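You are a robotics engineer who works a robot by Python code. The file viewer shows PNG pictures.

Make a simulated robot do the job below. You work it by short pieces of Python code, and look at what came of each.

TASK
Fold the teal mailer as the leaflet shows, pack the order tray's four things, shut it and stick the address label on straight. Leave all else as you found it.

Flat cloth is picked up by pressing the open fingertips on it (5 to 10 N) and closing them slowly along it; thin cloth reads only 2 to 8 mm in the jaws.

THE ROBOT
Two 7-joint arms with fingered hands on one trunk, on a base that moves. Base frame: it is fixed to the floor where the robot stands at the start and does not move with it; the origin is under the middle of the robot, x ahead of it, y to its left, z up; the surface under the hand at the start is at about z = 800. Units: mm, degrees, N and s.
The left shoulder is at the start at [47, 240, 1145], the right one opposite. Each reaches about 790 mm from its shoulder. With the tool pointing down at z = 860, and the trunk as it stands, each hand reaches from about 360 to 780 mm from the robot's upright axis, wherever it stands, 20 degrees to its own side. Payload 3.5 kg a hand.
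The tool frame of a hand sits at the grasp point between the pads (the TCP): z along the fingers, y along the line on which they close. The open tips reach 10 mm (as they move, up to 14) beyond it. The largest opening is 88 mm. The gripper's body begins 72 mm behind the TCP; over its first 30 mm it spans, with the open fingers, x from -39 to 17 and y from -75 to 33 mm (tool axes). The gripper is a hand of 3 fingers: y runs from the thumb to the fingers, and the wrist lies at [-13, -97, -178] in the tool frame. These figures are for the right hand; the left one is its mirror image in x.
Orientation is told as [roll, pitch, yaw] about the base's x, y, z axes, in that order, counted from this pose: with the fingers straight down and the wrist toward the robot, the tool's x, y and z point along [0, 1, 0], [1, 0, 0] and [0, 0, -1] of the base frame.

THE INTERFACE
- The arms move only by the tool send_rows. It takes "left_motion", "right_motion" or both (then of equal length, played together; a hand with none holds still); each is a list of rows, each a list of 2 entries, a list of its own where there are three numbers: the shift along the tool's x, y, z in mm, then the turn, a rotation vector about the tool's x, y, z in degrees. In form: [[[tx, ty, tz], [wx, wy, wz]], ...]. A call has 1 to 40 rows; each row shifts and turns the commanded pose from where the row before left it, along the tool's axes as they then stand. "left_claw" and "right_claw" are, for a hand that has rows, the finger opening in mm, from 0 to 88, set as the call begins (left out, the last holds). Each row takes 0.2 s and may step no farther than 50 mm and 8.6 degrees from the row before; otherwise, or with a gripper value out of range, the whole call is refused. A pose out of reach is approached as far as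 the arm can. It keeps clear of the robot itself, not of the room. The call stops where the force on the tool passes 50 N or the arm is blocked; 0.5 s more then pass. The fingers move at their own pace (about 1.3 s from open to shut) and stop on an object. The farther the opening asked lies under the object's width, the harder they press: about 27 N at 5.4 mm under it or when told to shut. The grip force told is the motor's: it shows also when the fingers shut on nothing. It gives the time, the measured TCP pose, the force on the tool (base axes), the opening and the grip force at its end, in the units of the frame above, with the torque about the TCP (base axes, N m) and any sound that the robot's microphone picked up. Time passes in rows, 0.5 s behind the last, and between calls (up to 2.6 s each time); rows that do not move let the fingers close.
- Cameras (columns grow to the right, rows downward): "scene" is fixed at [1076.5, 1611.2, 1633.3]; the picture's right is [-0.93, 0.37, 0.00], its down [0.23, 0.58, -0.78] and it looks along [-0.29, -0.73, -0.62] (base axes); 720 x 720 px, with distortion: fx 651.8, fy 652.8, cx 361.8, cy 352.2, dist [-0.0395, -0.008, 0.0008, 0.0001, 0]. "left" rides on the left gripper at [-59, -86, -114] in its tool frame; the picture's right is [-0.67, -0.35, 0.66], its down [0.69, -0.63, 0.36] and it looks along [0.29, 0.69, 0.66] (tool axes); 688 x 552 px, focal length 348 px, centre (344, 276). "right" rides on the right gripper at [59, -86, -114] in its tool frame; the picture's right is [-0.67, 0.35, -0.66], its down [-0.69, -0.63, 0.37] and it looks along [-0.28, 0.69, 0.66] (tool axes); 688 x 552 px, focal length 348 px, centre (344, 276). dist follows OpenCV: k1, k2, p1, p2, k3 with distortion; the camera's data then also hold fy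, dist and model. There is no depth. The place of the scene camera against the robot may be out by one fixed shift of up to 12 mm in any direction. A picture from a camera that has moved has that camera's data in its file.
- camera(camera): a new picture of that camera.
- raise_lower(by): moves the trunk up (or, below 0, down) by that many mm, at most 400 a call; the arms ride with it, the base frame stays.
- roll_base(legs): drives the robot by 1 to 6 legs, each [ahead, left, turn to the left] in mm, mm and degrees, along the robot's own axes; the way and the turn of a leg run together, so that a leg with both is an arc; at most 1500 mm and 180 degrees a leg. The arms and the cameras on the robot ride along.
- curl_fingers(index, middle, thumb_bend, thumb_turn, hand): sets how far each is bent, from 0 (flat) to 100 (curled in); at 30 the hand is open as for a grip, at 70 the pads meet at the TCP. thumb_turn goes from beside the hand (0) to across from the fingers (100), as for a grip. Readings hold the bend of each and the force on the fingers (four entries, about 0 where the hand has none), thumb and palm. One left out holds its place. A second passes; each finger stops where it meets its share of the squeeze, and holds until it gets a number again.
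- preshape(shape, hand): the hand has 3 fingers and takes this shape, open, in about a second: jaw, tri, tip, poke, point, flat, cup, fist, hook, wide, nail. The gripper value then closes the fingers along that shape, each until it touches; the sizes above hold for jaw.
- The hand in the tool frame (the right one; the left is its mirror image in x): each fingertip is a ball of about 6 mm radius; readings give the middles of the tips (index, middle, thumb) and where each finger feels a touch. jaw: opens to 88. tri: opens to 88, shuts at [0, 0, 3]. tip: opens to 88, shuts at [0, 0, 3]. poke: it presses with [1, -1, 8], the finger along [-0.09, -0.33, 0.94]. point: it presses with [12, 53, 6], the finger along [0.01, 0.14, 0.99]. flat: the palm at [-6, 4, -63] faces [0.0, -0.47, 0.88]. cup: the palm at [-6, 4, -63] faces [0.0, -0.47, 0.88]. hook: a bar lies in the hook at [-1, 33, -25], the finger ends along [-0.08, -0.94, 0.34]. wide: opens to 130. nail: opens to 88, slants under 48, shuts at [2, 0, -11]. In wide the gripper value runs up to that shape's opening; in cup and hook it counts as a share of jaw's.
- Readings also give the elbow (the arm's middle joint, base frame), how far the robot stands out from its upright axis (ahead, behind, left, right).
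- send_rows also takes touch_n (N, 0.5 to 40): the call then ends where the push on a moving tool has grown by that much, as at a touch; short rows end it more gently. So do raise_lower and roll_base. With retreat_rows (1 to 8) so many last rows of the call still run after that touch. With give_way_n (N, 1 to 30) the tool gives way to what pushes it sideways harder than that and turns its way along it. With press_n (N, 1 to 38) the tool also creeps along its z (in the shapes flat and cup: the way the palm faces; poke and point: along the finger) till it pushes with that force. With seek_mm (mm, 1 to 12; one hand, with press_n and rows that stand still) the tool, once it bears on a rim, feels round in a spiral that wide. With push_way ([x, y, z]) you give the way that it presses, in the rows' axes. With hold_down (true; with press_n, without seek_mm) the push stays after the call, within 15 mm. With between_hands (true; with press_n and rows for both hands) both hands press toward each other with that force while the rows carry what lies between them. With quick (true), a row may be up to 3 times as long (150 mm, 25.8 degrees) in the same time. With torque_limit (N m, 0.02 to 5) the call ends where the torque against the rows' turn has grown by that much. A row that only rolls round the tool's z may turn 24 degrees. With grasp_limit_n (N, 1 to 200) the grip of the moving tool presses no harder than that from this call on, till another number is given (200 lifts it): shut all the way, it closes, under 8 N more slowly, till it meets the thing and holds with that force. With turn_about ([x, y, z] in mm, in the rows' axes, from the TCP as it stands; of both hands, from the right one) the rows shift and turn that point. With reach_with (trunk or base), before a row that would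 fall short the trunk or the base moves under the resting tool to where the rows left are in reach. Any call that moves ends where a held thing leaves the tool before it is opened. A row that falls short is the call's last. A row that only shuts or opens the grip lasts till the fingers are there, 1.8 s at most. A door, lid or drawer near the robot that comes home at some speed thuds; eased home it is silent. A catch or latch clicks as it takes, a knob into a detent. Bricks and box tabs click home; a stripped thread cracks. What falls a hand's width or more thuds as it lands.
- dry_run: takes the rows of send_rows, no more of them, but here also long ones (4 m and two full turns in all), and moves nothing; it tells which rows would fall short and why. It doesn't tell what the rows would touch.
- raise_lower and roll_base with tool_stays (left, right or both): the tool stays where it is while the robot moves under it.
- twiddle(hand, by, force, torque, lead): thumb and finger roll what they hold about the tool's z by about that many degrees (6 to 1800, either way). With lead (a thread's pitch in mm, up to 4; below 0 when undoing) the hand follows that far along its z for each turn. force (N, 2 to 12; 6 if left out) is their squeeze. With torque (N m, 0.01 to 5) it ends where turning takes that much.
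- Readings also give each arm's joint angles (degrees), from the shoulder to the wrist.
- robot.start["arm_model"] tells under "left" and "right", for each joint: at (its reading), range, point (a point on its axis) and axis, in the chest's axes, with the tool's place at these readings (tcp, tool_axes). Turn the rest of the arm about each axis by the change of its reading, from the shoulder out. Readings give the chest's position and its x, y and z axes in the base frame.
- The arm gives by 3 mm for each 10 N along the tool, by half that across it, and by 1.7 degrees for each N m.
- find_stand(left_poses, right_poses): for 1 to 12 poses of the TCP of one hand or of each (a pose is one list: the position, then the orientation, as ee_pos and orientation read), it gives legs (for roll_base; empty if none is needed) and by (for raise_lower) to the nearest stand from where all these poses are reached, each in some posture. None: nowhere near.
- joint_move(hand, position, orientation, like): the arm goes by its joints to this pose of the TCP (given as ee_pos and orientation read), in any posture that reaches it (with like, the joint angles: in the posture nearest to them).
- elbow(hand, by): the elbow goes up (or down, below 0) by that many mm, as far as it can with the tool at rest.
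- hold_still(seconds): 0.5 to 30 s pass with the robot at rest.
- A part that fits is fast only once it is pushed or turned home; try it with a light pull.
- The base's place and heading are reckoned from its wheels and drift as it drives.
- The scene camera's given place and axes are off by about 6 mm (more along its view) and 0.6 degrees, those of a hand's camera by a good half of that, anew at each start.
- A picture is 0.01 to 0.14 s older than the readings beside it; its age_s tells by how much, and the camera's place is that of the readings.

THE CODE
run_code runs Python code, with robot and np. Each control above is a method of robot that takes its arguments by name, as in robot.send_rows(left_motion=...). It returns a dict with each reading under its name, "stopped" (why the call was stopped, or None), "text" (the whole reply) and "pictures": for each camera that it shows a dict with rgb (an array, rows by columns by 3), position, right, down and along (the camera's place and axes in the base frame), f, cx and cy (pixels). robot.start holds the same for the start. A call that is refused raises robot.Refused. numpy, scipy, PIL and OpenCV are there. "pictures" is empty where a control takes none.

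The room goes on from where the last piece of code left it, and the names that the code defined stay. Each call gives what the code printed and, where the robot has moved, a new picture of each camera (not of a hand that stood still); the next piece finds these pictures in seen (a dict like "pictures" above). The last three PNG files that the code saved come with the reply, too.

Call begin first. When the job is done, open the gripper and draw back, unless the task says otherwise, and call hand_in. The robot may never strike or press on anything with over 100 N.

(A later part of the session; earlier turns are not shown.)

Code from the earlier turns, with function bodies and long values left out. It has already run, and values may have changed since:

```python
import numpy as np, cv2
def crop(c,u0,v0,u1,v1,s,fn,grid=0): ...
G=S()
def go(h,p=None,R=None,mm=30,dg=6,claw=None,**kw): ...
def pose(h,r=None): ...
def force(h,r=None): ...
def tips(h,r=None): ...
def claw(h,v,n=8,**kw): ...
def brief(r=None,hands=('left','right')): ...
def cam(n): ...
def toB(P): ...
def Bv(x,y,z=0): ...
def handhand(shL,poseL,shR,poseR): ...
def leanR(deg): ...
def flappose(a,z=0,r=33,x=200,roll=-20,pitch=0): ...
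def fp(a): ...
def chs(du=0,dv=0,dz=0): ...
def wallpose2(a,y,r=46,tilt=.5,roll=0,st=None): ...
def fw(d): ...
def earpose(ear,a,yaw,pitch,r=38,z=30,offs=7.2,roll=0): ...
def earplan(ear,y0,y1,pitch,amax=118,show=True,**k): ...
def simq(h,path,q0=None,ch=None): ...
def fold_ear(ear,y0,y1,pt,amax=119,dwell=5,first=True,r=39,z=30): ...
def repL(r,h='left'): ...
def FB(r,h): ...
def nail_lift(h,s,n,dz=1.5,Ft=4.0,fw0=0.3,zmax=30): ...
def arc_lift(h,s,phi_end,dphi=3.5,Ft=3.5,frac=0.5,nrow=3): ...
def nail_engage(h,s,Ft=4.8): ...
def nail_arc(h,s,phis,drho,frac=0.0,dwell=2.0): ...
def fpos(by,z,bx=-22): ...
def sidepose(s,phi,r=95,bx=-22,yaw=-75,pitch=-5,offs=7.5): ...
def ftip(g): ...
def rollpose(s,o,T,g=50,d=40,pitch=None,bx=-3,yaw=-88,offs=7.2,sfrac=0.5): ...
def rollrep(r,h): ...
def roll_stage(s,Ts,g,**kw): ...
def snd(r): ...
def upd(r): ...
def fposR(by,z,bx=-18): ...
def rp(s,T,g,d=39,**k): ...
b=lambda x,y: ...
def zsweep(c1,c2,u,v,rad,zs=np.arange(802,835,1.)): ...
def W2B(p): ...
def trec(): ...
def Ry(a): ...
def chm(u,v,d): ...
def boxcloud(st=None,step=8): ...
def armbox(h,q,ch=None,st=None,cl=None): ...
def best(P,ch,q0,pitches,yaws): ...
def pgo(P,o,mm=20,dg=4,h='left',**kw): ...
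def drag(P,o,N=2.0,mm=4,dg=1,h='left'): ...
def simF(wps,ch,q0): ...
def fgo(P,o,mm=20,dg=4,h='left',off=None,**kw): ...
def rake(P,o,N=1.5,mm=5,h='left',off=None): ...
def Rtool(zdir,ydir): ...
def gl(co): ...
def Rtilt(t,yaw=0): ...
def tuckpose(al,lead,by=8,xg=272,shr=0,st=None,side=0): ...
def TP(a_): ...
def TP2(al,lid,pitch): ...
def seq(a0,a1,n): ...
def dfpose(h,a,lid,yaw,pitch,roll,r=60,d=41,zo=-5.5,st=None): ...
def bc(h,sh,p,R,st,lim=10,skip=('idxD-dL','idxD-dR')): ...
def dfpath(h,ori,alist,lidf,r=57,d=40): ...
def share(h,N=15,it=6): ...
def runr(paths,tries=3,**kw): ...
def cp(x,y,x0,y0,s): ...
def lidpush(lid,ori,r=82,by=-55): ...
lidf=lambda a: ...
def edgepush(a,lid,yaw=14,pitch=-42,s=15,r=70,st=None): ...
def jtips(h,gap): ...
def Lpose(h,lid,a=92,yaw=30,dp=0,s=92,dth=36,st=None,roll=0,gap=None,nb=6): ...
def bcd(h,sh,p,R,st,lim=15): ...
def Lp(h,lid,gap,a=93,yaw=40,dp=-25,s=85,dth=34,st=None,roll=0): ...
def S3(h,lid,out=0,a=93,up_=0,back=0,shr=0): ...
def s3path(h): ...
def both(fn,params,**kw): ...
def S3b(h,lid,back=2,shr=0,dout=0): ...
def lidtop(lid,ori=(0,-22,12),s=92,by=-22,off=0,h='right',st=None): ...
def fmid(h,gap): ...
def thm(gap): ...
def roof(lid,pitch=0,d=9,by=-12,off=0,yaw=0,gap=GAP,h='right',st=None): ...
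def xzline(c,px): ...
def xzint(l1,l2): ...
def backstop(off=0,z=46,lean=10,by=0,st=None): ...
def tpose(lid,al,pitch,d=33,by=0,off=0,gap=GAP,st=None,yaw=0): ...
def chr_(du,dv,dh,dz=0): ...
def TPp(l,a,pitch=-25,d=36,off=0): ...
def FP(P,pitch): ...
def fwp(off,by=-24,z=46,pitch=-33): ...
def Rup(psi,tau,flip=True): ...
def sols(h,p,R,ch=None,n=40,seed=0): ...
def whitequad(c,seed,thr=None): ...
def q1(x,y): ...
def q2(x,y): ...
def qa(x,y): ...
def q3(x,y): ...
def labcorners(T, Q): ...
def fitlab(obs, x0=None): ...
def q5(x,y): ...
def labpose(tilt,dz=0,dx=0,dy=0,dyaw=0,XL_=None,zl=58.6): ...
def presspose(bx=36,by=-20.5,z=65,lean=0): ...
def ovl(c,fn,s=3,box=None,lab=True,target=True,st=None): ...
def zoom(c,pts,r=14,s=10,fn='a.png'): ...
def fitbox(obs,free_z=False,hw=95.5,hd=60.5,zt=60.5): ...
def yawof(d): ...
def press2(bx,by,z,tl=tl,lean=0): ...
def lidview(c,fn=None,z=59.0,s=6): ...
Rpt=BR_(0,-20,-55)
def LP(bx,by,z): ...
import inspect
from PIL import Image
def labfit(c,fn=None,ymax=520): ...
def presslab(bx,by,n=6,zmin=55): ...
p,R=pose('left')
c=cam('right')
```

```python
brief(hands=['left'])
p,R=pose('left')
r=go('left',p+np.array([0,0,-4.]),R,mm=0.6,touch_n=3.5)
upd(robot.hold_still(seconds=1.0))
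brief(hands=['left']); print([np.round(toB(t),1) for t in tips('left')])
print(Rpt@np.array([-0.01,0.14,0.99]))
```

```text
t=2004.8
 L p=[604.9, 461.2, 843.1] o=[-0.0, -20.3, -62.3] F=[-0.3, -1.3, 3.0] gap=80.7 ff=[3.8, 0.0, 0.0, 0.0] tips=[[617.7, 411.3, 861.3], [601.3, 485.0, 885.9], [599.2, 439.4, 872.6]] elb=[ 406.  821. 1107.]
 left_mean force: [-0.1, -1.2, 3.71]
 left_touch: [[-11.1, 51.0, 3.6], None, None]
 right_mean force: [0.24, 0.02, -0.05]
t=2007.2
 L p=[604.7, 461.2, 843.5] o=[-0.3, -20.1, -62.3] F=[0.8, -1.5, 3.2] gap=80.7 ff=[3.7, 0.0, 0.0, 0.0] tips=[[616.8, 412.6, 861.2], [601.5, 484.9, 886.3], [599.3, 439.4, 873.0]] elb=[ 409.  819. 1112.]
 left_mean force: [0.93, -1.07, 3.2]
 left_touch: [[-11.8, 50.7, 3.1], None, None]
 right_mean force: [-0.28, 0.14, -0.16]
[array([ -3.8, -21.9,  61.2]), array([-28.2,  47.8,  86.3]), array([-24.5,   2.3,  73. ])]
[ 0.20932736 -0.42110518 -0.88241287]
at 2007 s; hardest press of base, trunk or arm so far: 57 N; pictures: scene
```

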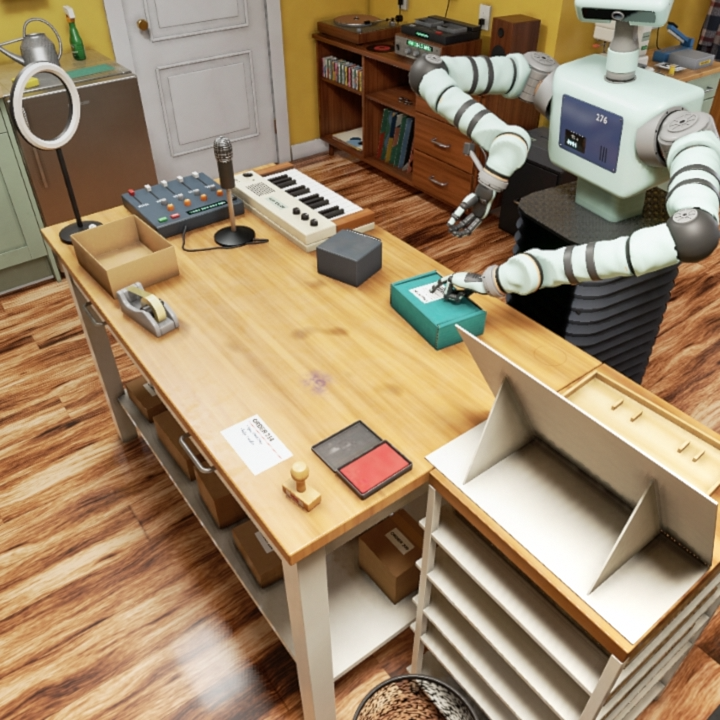

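```python
def holdpress(n=7,rows=8):
    p,R=pose('left'); w=R.T@np.array([0,0,-1.])
    r=robot.send_rows(left_motion=[[[0,0,0],[0,0,0]]]*rows,press_n=n,push_way=[float(x) for x in w]); upd(r)
    print('tip',np.round(toB(tips('left')[0]),1),'ff',np.round(G.last['left_finger forces'],1),'F',np.round(force('left'),1),r.get('stopped'))
    return r
r=holdpress(7,10)
print(r['text'][:600])
c=cam('right'); lidview(c,'lv_r.png')
```

```text
tip [ -2.9 -21.9  61.9] ff [7.  0.  0.  0.  0.  0.1] F [ 0.6 -0.2  7.2] None
time: 2009.5
left_ee_pos: [459.7, 606.5, 843.6]
left_orientation: [-0.4, -20.5, -46.8]
left_force: [0.6, 0.0, 7.2]
left_mean force: [0.08, -0.13, 6.33]
left_torque: [-0.32, -0.15, 0.0]
left_finger_gap: 0.0
left_gripper_force: 0.0
left_shape: point
left_bend: [28.0, 100.0, 99.0, 87.0]
left_finger forces: [7.0, 0.0, 0.0, 0.0, 0.0, 0.1]
left_fingertips: [[-11.7, 52.5, 0.2], [7.9, -6.5, -48.0], [-15.1, 25.9, -21.9]]
left_touch: [[-11.1, 51.6, 2.8], -, -]
left_joint angles: [69.0, 59.9, -85.6, 98.7, 64.6, -7.9, 17.2]
left_elbow: [176.4, 898.2, 1110.5]
right_ee_pos: [399.5, 476.8, 958.9]
right_orien
at 2010 s; hardest press of base, trunk or arm so far: 57 N; pictures: scene, left, lv_r.png
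```

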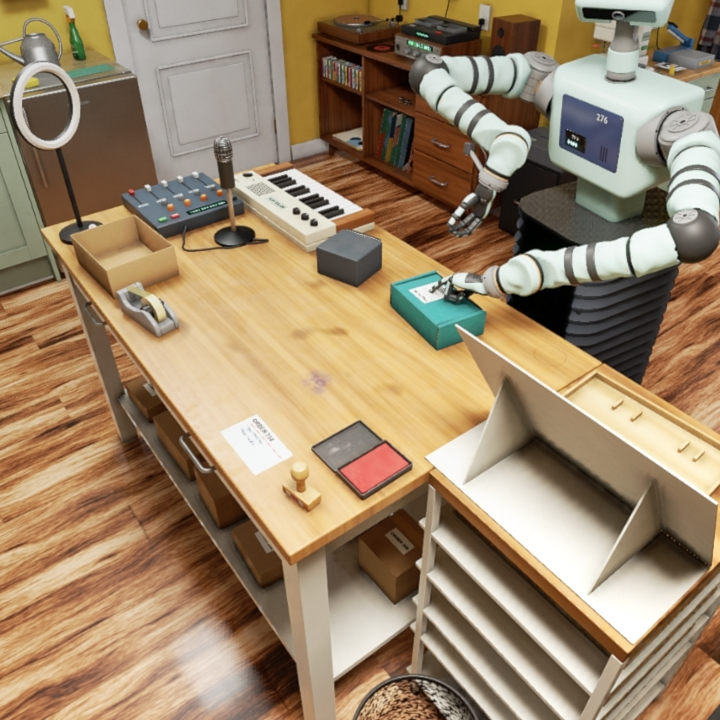

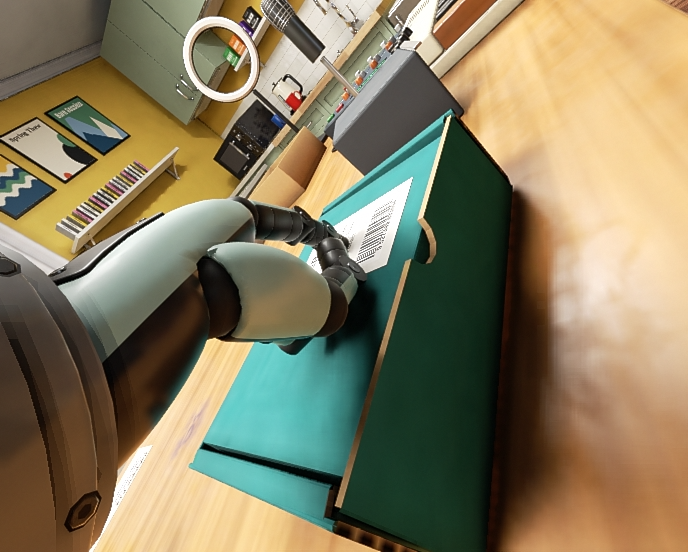

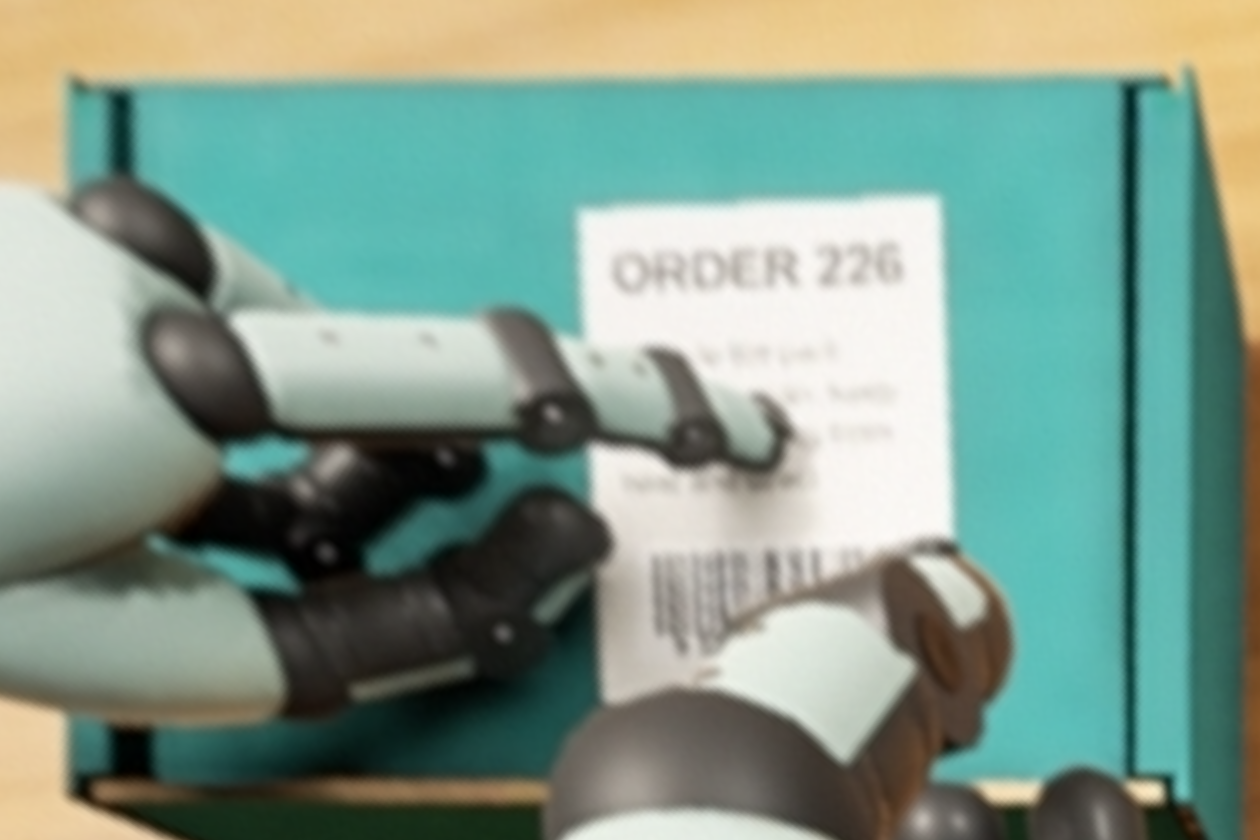

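```python
def spot(bx,by,n=6):
    p,R=pose('left'); 
    t=toB(tips('left')[0])
    if t[2]<67: go('left',p+np.array([0,0,71-t[2]]),R,mm=3)
    go('left',*LP(bx,by,70),mm=10)
    go('left',*LP(bx,by,64.5),mm=2.5)
    go('left',*LP(bx,by,58),mm=0.8,touch_n=2)
    holdpress(n,7)
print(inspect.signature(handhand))
for (a,b) in [(30,21),(30,0),(30,-21),(0,-21),(-30,-21),(-30,0),(-30,21),(0,21)]:
    sk=np.radians(2.1)
    bx=-1.5+a*np.cos(sk)-b*np.sin(sk)+1.0; by=-23+a*np.sin(sk)+b*np.cos(sk)-0.5
    spot(bx,by)
p,R=pose('left'); go('left',p+np.array([0,0,20.]),R,mm=5)
brief(); c=cam('right'); print(labfit(c,'lv_r.png',ymax=300))
```

```text
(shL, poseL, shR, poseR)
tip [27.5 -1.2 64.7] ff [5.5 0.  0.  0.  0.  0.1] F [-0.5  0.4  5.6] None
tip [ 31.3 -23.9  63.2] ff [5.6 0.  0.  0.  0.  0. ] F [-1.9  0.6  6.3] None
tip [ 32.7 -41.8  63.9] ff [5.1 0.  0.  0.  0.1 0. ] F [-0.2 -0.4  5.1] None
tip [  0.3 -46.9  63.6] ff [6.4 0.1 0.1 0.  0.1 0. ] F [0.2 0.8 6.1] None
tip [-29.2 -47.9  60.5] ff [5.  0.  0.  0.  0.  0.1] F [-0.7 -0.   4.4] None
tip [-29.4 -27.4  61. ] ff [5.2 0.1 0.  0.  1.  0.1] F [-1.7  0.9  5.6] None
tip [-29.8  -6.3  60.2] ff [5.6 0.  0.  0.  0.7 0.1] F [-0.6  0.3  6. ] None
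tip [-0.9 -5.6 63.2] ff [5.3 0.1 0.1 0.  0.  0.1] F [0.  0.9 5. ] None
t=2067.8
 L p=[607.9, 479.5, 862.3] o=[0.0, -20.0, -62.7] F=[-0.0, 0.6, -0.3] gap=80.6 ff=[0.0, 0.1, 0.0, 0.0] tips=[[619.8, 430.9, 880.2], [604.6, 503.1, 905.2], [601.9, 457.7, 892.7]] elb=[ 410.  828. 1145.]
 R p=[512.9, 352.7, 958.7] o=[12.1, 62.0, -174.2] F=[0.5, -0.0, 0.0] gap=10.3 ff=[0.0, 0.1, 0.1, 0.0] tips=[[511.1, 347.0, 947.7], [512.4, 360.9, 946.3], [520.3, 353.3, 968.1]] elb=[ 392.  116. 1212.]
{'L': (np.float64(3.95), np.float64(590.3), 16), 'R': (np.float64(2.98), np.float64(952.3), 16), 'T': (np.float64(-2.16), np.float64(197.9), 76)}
at 2068 s; hardest press of base, trunk or arm so far: 57 N; pictures: scene, left, lv_r.png
```

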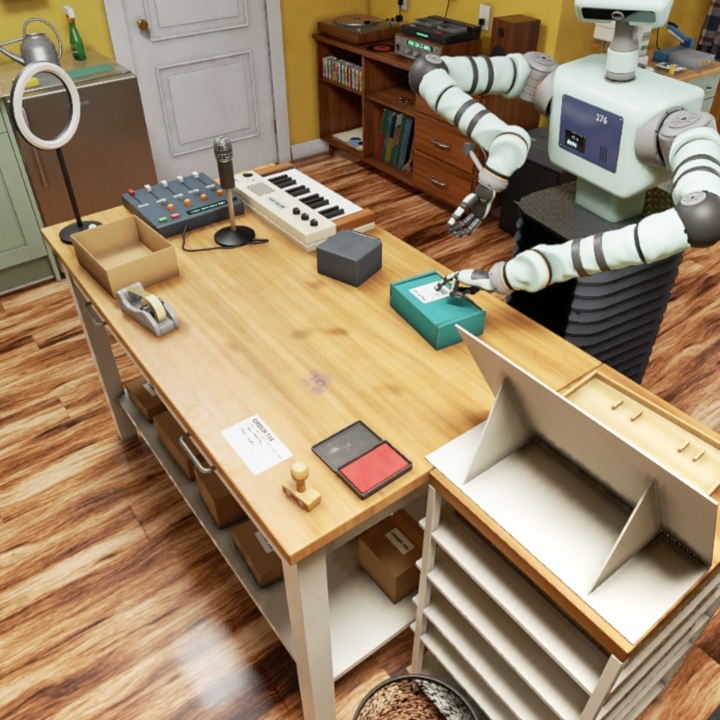

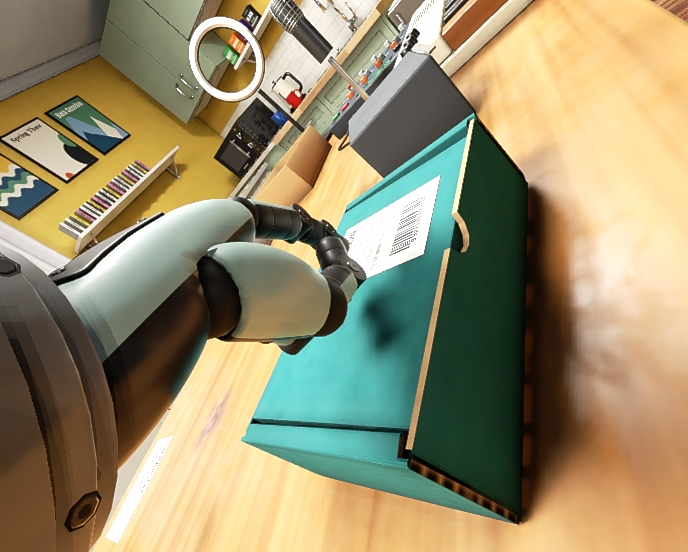

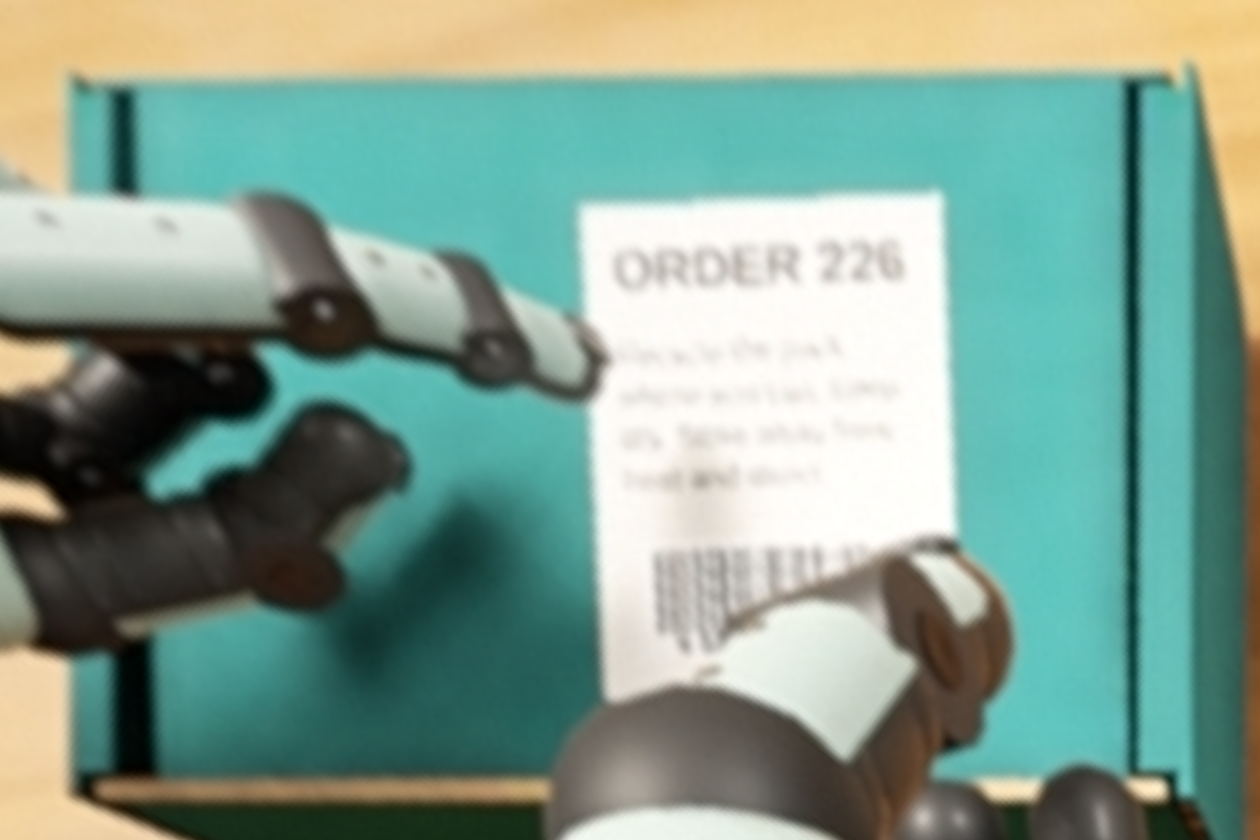

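```python
cl=cam('left'); 
crop(cl,220,90,560,540,3,'lc.png')
p,R=pose('left'); go('left',p+np.array([-10,70,70.]),R,mm=15)
brief()
cl2=cam('left'); Image.fromarray(cl2['rgb']).resize((1376,1104),Image.BICUBIC).save('l2.png')
claw('right',60,6)
c=cam('right'); print(labfit(c,'lv_r.png',ymax=640))
```

```text
t=2070.2
 L p=[598.1, 550.0, 931.0] o=[-0.1, -20.1, -62.1] F=[0.2, -0.1, -0.3] gap=80.6 ff=[0.1, 0.0, 0.0, 0.0] tips=[[610.4, 501.5, 949.0], [594.6, 573.7, 973.8], [592.3, 528.2, 961.5]] elb=[ 383.  839. 1264.]
 R p=[512.8, 352.8, 958.7] o=[12.1, 62.0, -174.2] F=[-0.3, 0.1, 0.1] gap=10.3 ff=[0.0, 0.0, 0.0, 0.1] tips=[[511.1, 347.1, 947.7], [512.4, 361.1, 946.3], [520.2, 353.4, 968.1]] elb=[ 394.  115. 1208.]
{'L': (np.float64(-17.98), np.float64(545.3), 37), 'T': (np.float64(-18.31), np.float64(309.1), 17)}
at 2073 s; hardest press of base, trunk or arm so far: 57 N; pictures: scene, right, left, lc.png, l2.png, lv_r.png
```

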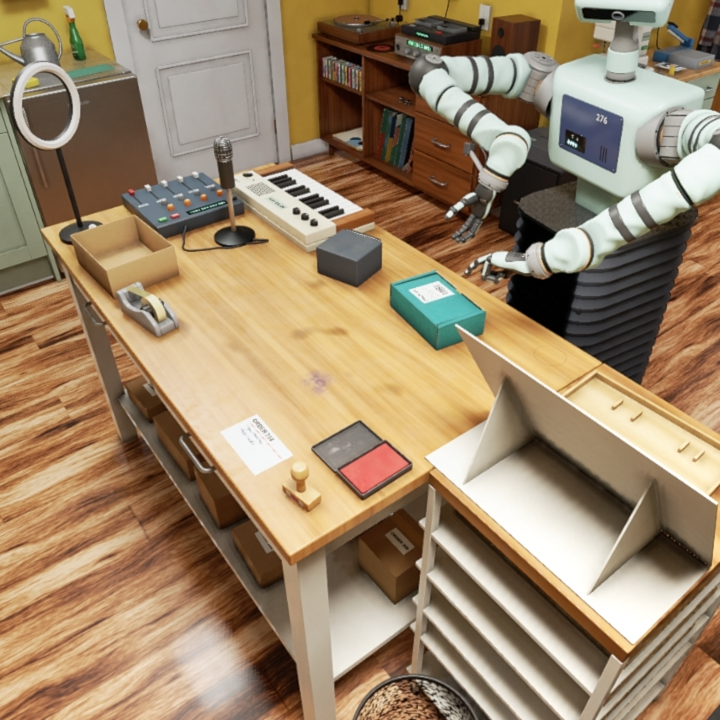

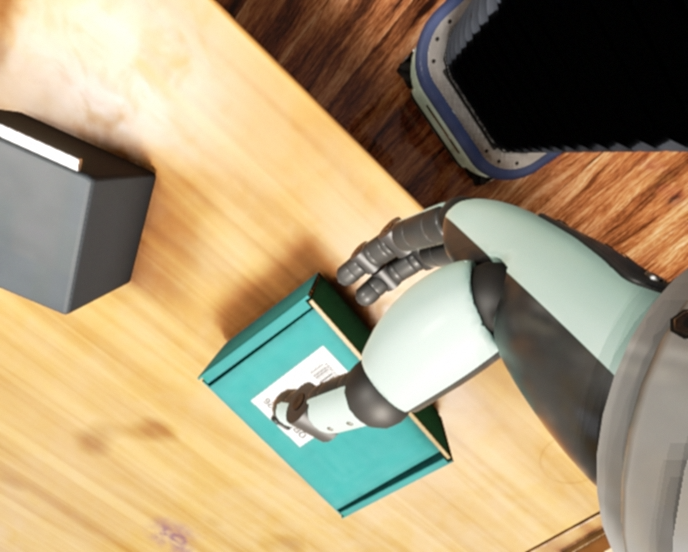

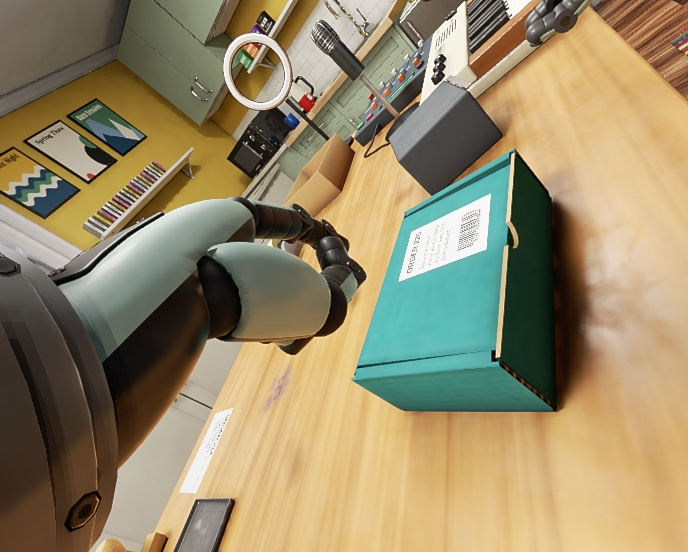

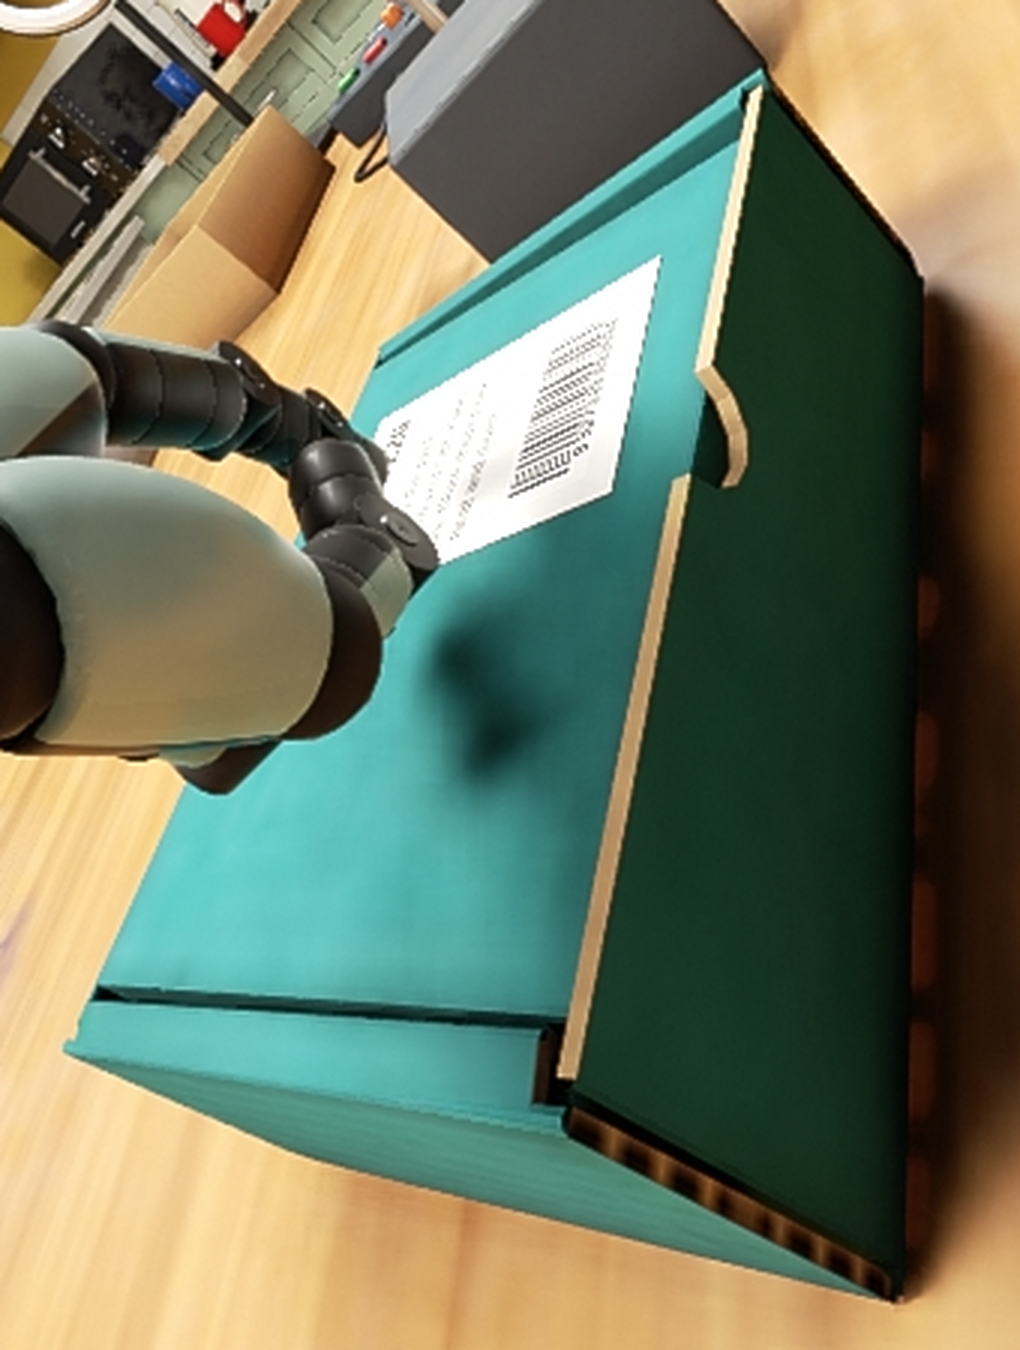

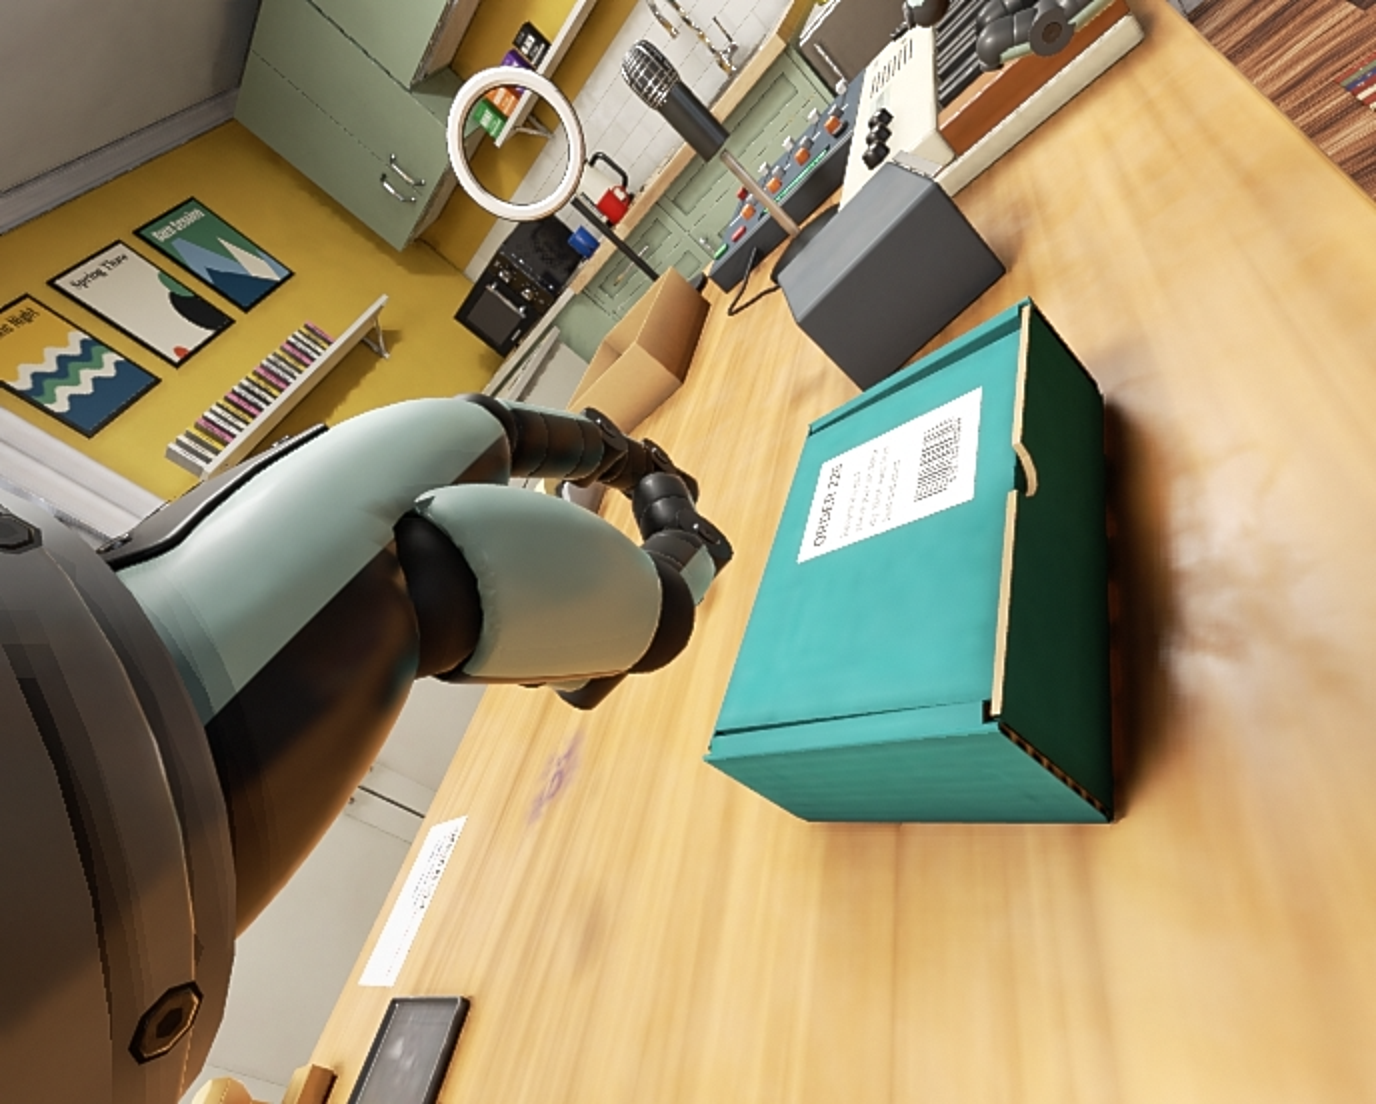

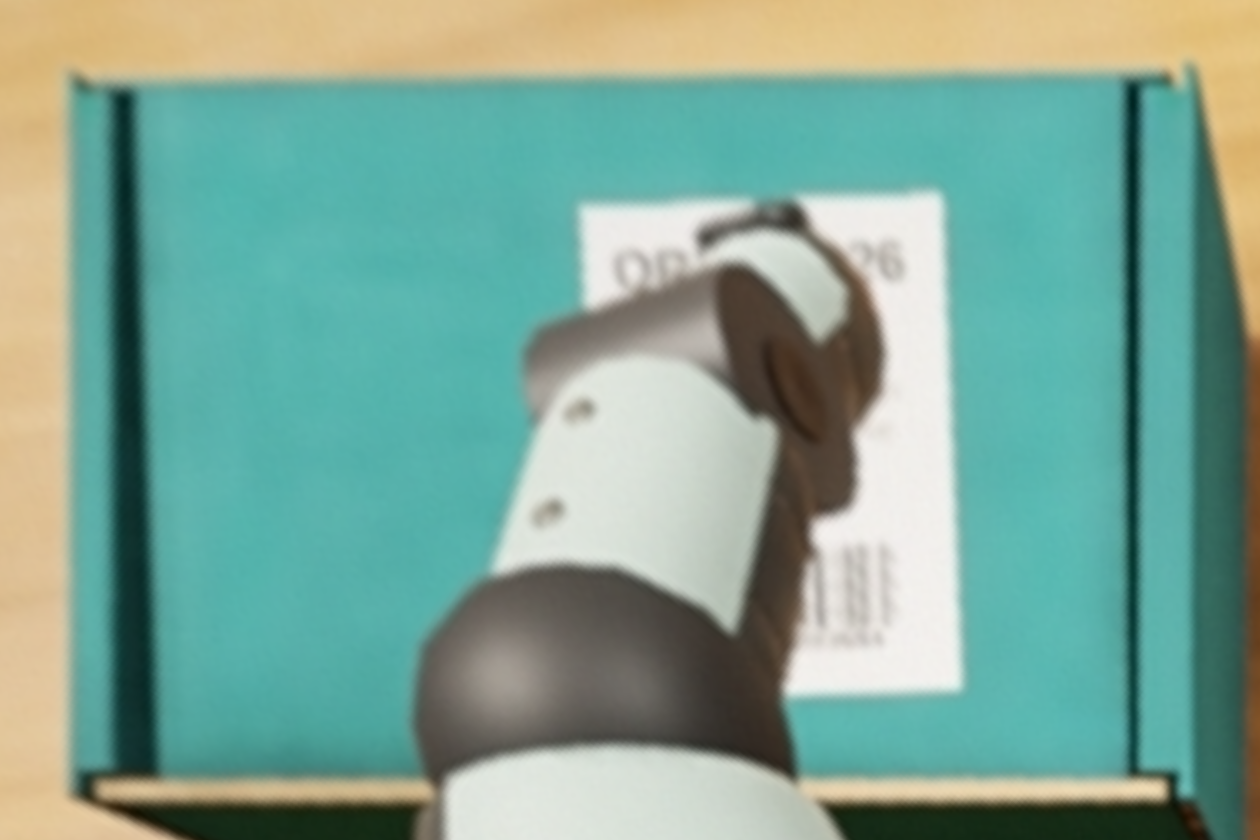

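```python
claw('right',10,6)
go('left',*LP(14,-12,80),mm=15)
for (a,b) in [(15,11),(15,-11),(-15,-11),(-15,11)]:
    bx=-1.5+a*np.cos(sk)-b*np.sin(sk)+0.5; by=-23+a*np.sin(sk)+b*np.cos(sk)+1.5
    spot(bx,by,7)
spot(-1,-22,7); holdpress(10,12)
c=cam('right'); print(labfit(c,'lv_r.png',ymax=300))
```

```text
tip [ 13.8 -11.4  63.5] ff [7.9 0.1 0.  0.  0.  0.1] F [-1.2  0.   7.9] None
tip [ 15.1 -35.8  63.2] ff [6.8 0.  0.  0.  0.  0.1] F [-1.4  2.6  7.1] None
tip [-17.2 -35.6  60.4] ff [6.  0.  0.  0.  0.1 0. ] F [-0.1  0.8  6.3] None
tip [-16.1 -11.9  61.8] ff [6.5 0.1 0.1 0.1 0.  0. ] F [-1.5  0.2  6.6] None
tip [ -1.7 -23.5  62.2] ff [8.1 0.  0.  0.  0.1 0.1] F [0.1 2.3 8. ] None
tip [  0.3 -24.   61.4] ff [10.8  0.   0.   0.1  0.   0. ] F [ 0.2 -0.6 11.3] None
{'L': (np.float64(3.48), np.float64(591.5), 18), 'R': (np.float64(2.78), np.float64(956.1), 18), 'T': (np.float64(-2.45), np.float64(193.4), 82)}
at 2112 s; hardest press of base, trunk or arm so far: 57 N; pictures: scene, right, left, lv_r.png
```

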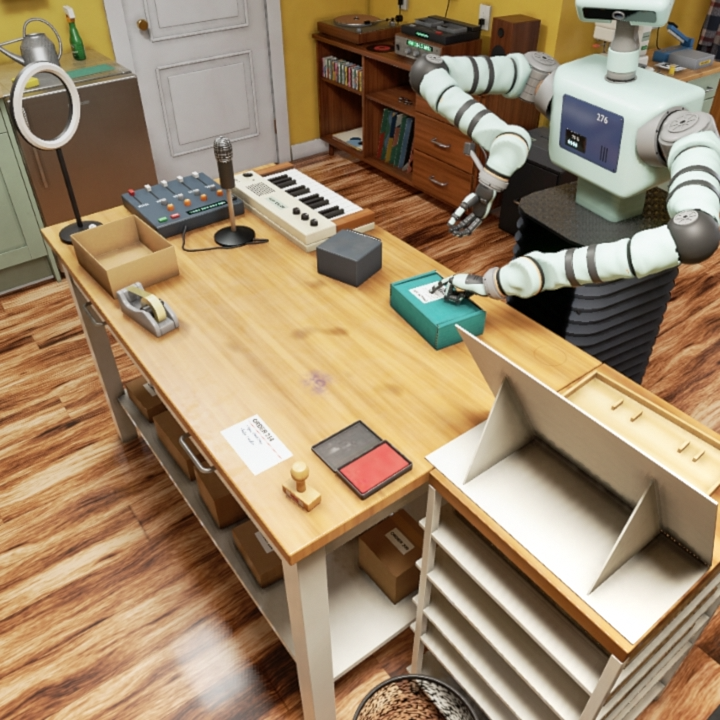

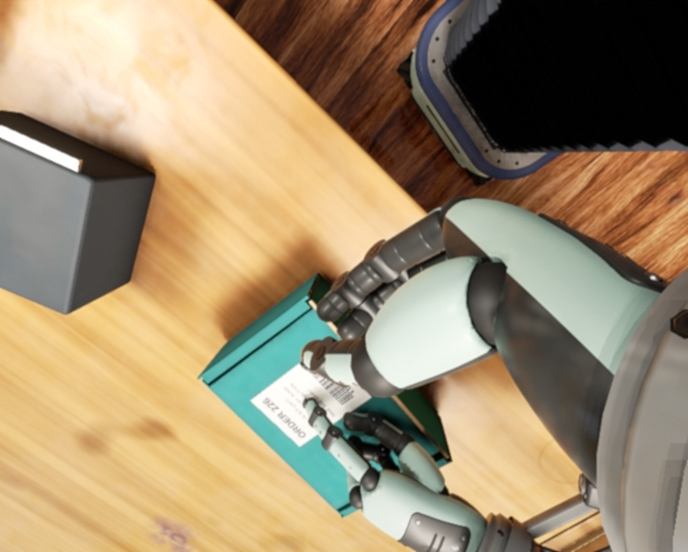

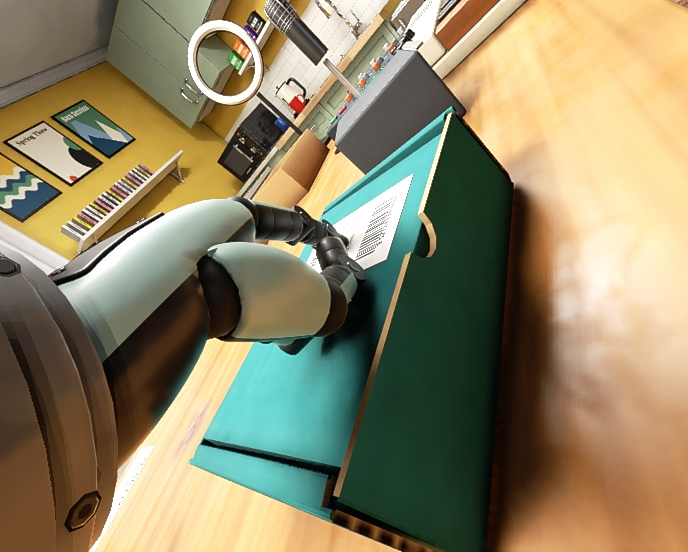

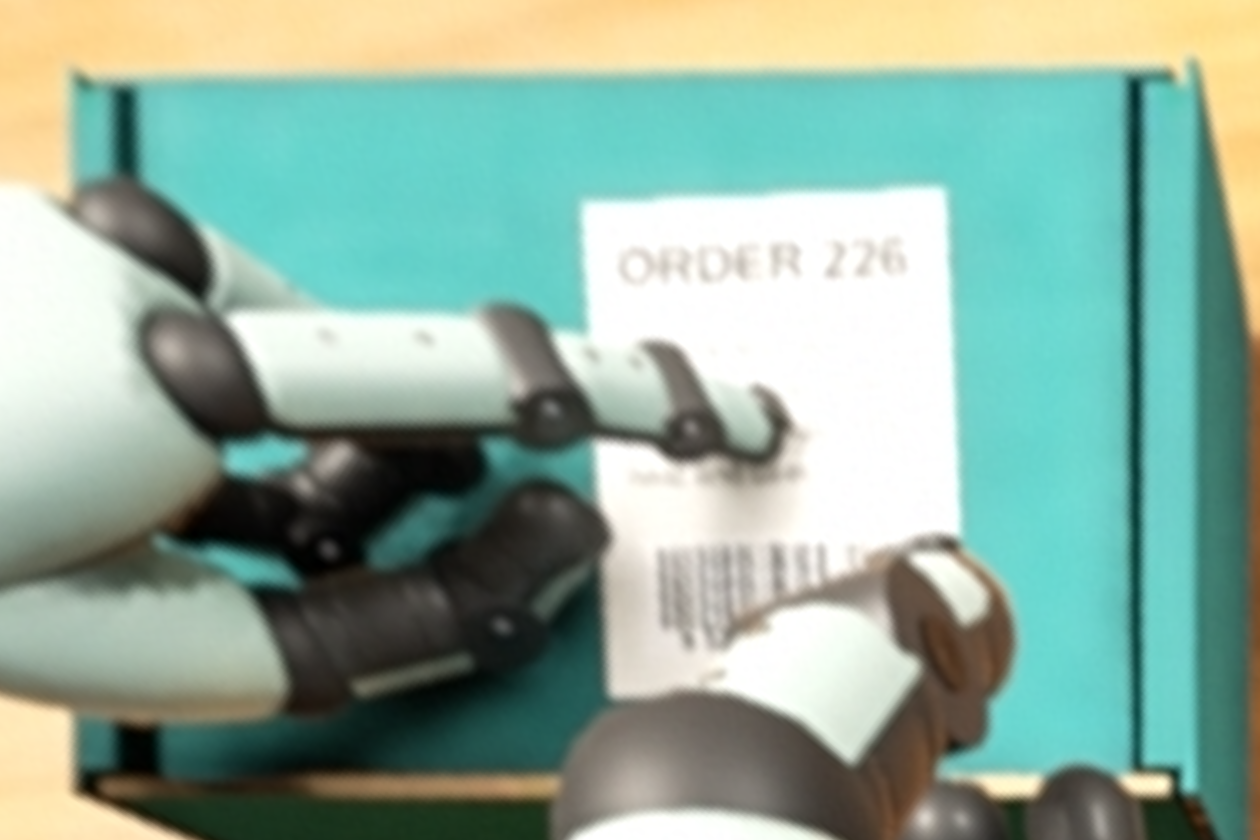

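```python
def rub(d,n=4,step=1.5):
    p,R=pose('left'); w=R.T@np.array([0,0,-1.]); d=np.array(d,float); k=int(np.ceil(np.linalg.norm(d)/step))
    rows=[[[0,0,0],[0,0,0]]]*3+[[[float(x) for x in R.T@d/k],[0,0,0]]]*k
    r=robot.send_rows(left_motion=rows,press_n=n,push_way=[float(x) for x in w]); upd(r)
    print('tip',np.round(toB(tips('left')[0]),1),'ff',np.round(G.last['left_finger forces'],1),'F',np.round(force('left'),1),r.get('stopped'))
rub(Bv(0,14,0))
c=cam('right'); print(labfit(c,'lv_r.png',ymax=300))
```

```text
tip [-2.7 -7.9 63.1] ff [2.9 0.  0.1 0.1 0.2 0.1] F [-1.2 -1.1  2.2] None
{'L': (np.float64(2.66), np.float64(577.9), 19), 'R': (np.float64(2.08), np.float64(941.5), 19), 'T': (np.float64(-2.24), np.float64(184.9), 76)}
at 2115 s; hardest press of base, trunk or arm so far: 57 N; pictures: scene, left, lv_r.png
```

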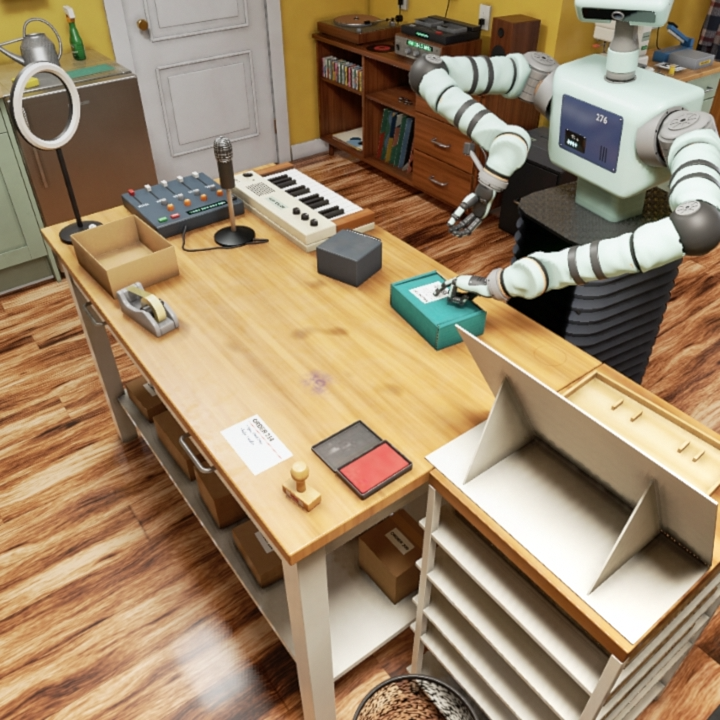

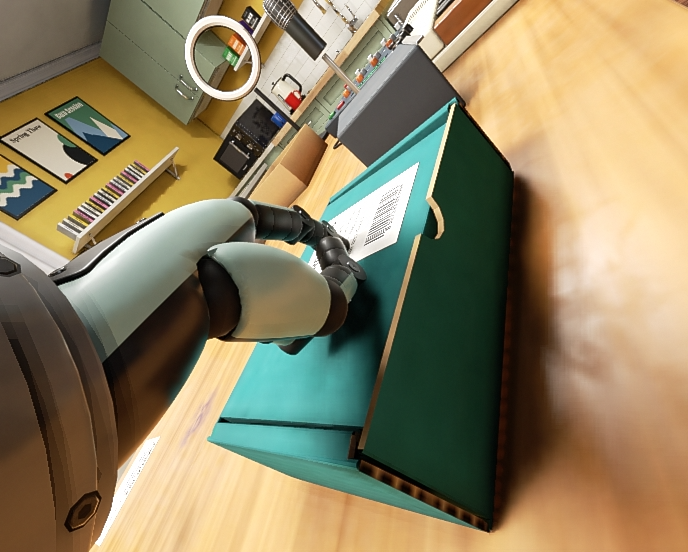

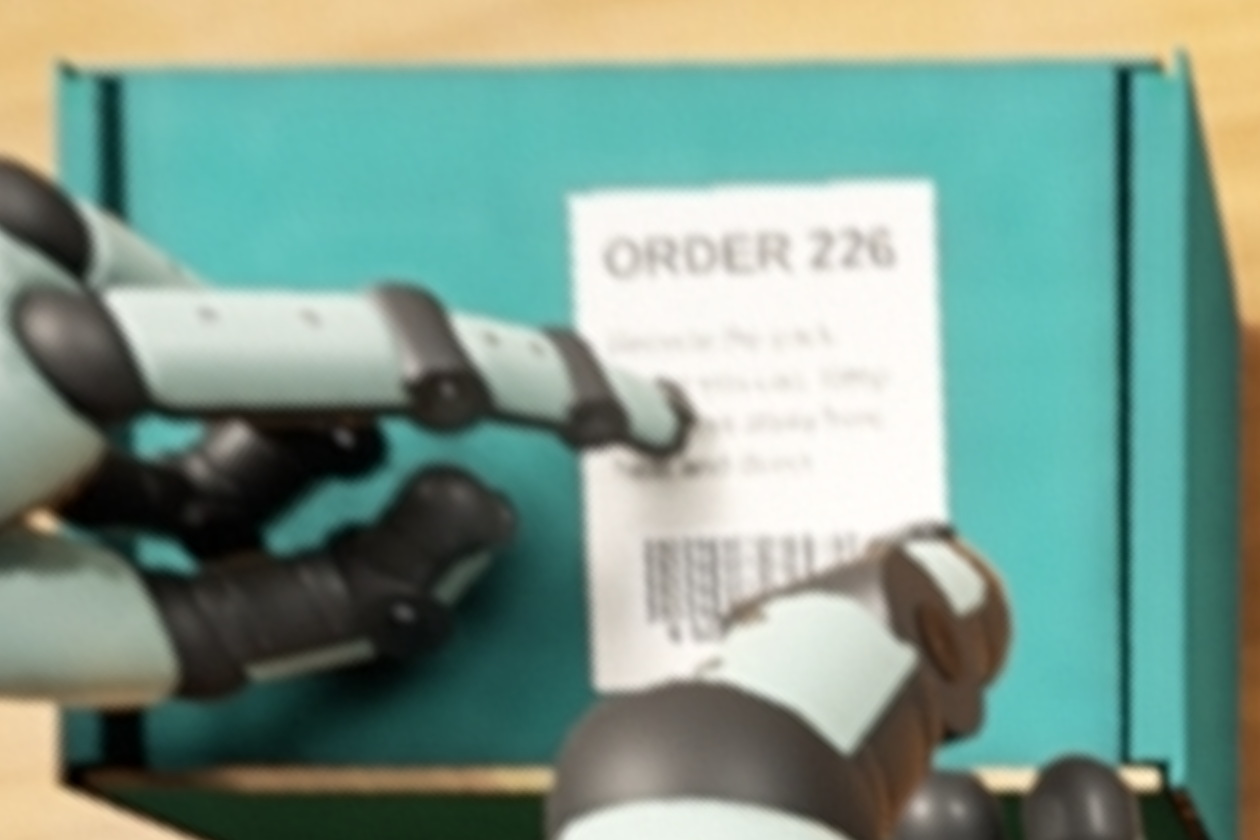

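```python
p,R=pose('left'); go('left',p+np.array([0,0,15.]),R,mm=4)
p,R=pose('left'); go('left',p+np.array([-10,60,75.]),R,mm=20)
brief()
s=cam('scene'); s0=robot.start['pictures']['scene']
a=np.array(s0['rgb']); b=np.array(s['rgb'])
Image.fromarray(np.hstack([a,b])).save('cmp.png')
def big(im,x0,y0,x1,y1,k): return np.array(Image.fromarray(im[y0:y1,x0:x1]).resize(((x1-x0)*k,(y1-y0)*k),Image.BICUBIC))
Image.fromarray(np.hstack([big(a,520,330,720,530,4),big(b,520,330,720,530,4)])).save('cmp2.png')
an=a.astype(float).mean(2); bn=b.astype(float).mean(2); bn*=np.median(an/np.maximum(bn,1))
Image.fromarray(np.dstack([an,bn,bn]).clip(0,255).astype(np.uint8)).resize((1440,1440),Image.BICUBIC).save('ana.png')
```

```text
t=2117.8
 L p=[598.2, 535.1, 933.2] o=[0.0, -20.1, -62.4] F=[0.4, 0.3, -0.3] gap=0.2 ff=[0.0, 0.0, 0.0, 0.1] tips=[[611.8, 485.5, 951.0], [594.7, 558.8, 976.0], [592.2, 513.3, 963.6]] elb=[ 386.  832. 1260.]
 R p=[513.5, 351.6, 958.4] o=[12.2, 61.8, -174.4] F=[-0.4, -0.8, -0.1] gap=9.8 ff=[0.1, 0.1, 0.0, 0.0] tips=[[510.8, 346.1, 947.1], [511.4, 360.5, 946.3], [521.3, 351.9, 968.4]] elb=[ 390.  117. 1211.]
at 2118 s; hardest press of base, trunk or arm so far: 57 N; pictures: scene, left, cmp.png, cmp2.png, ana.png
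```

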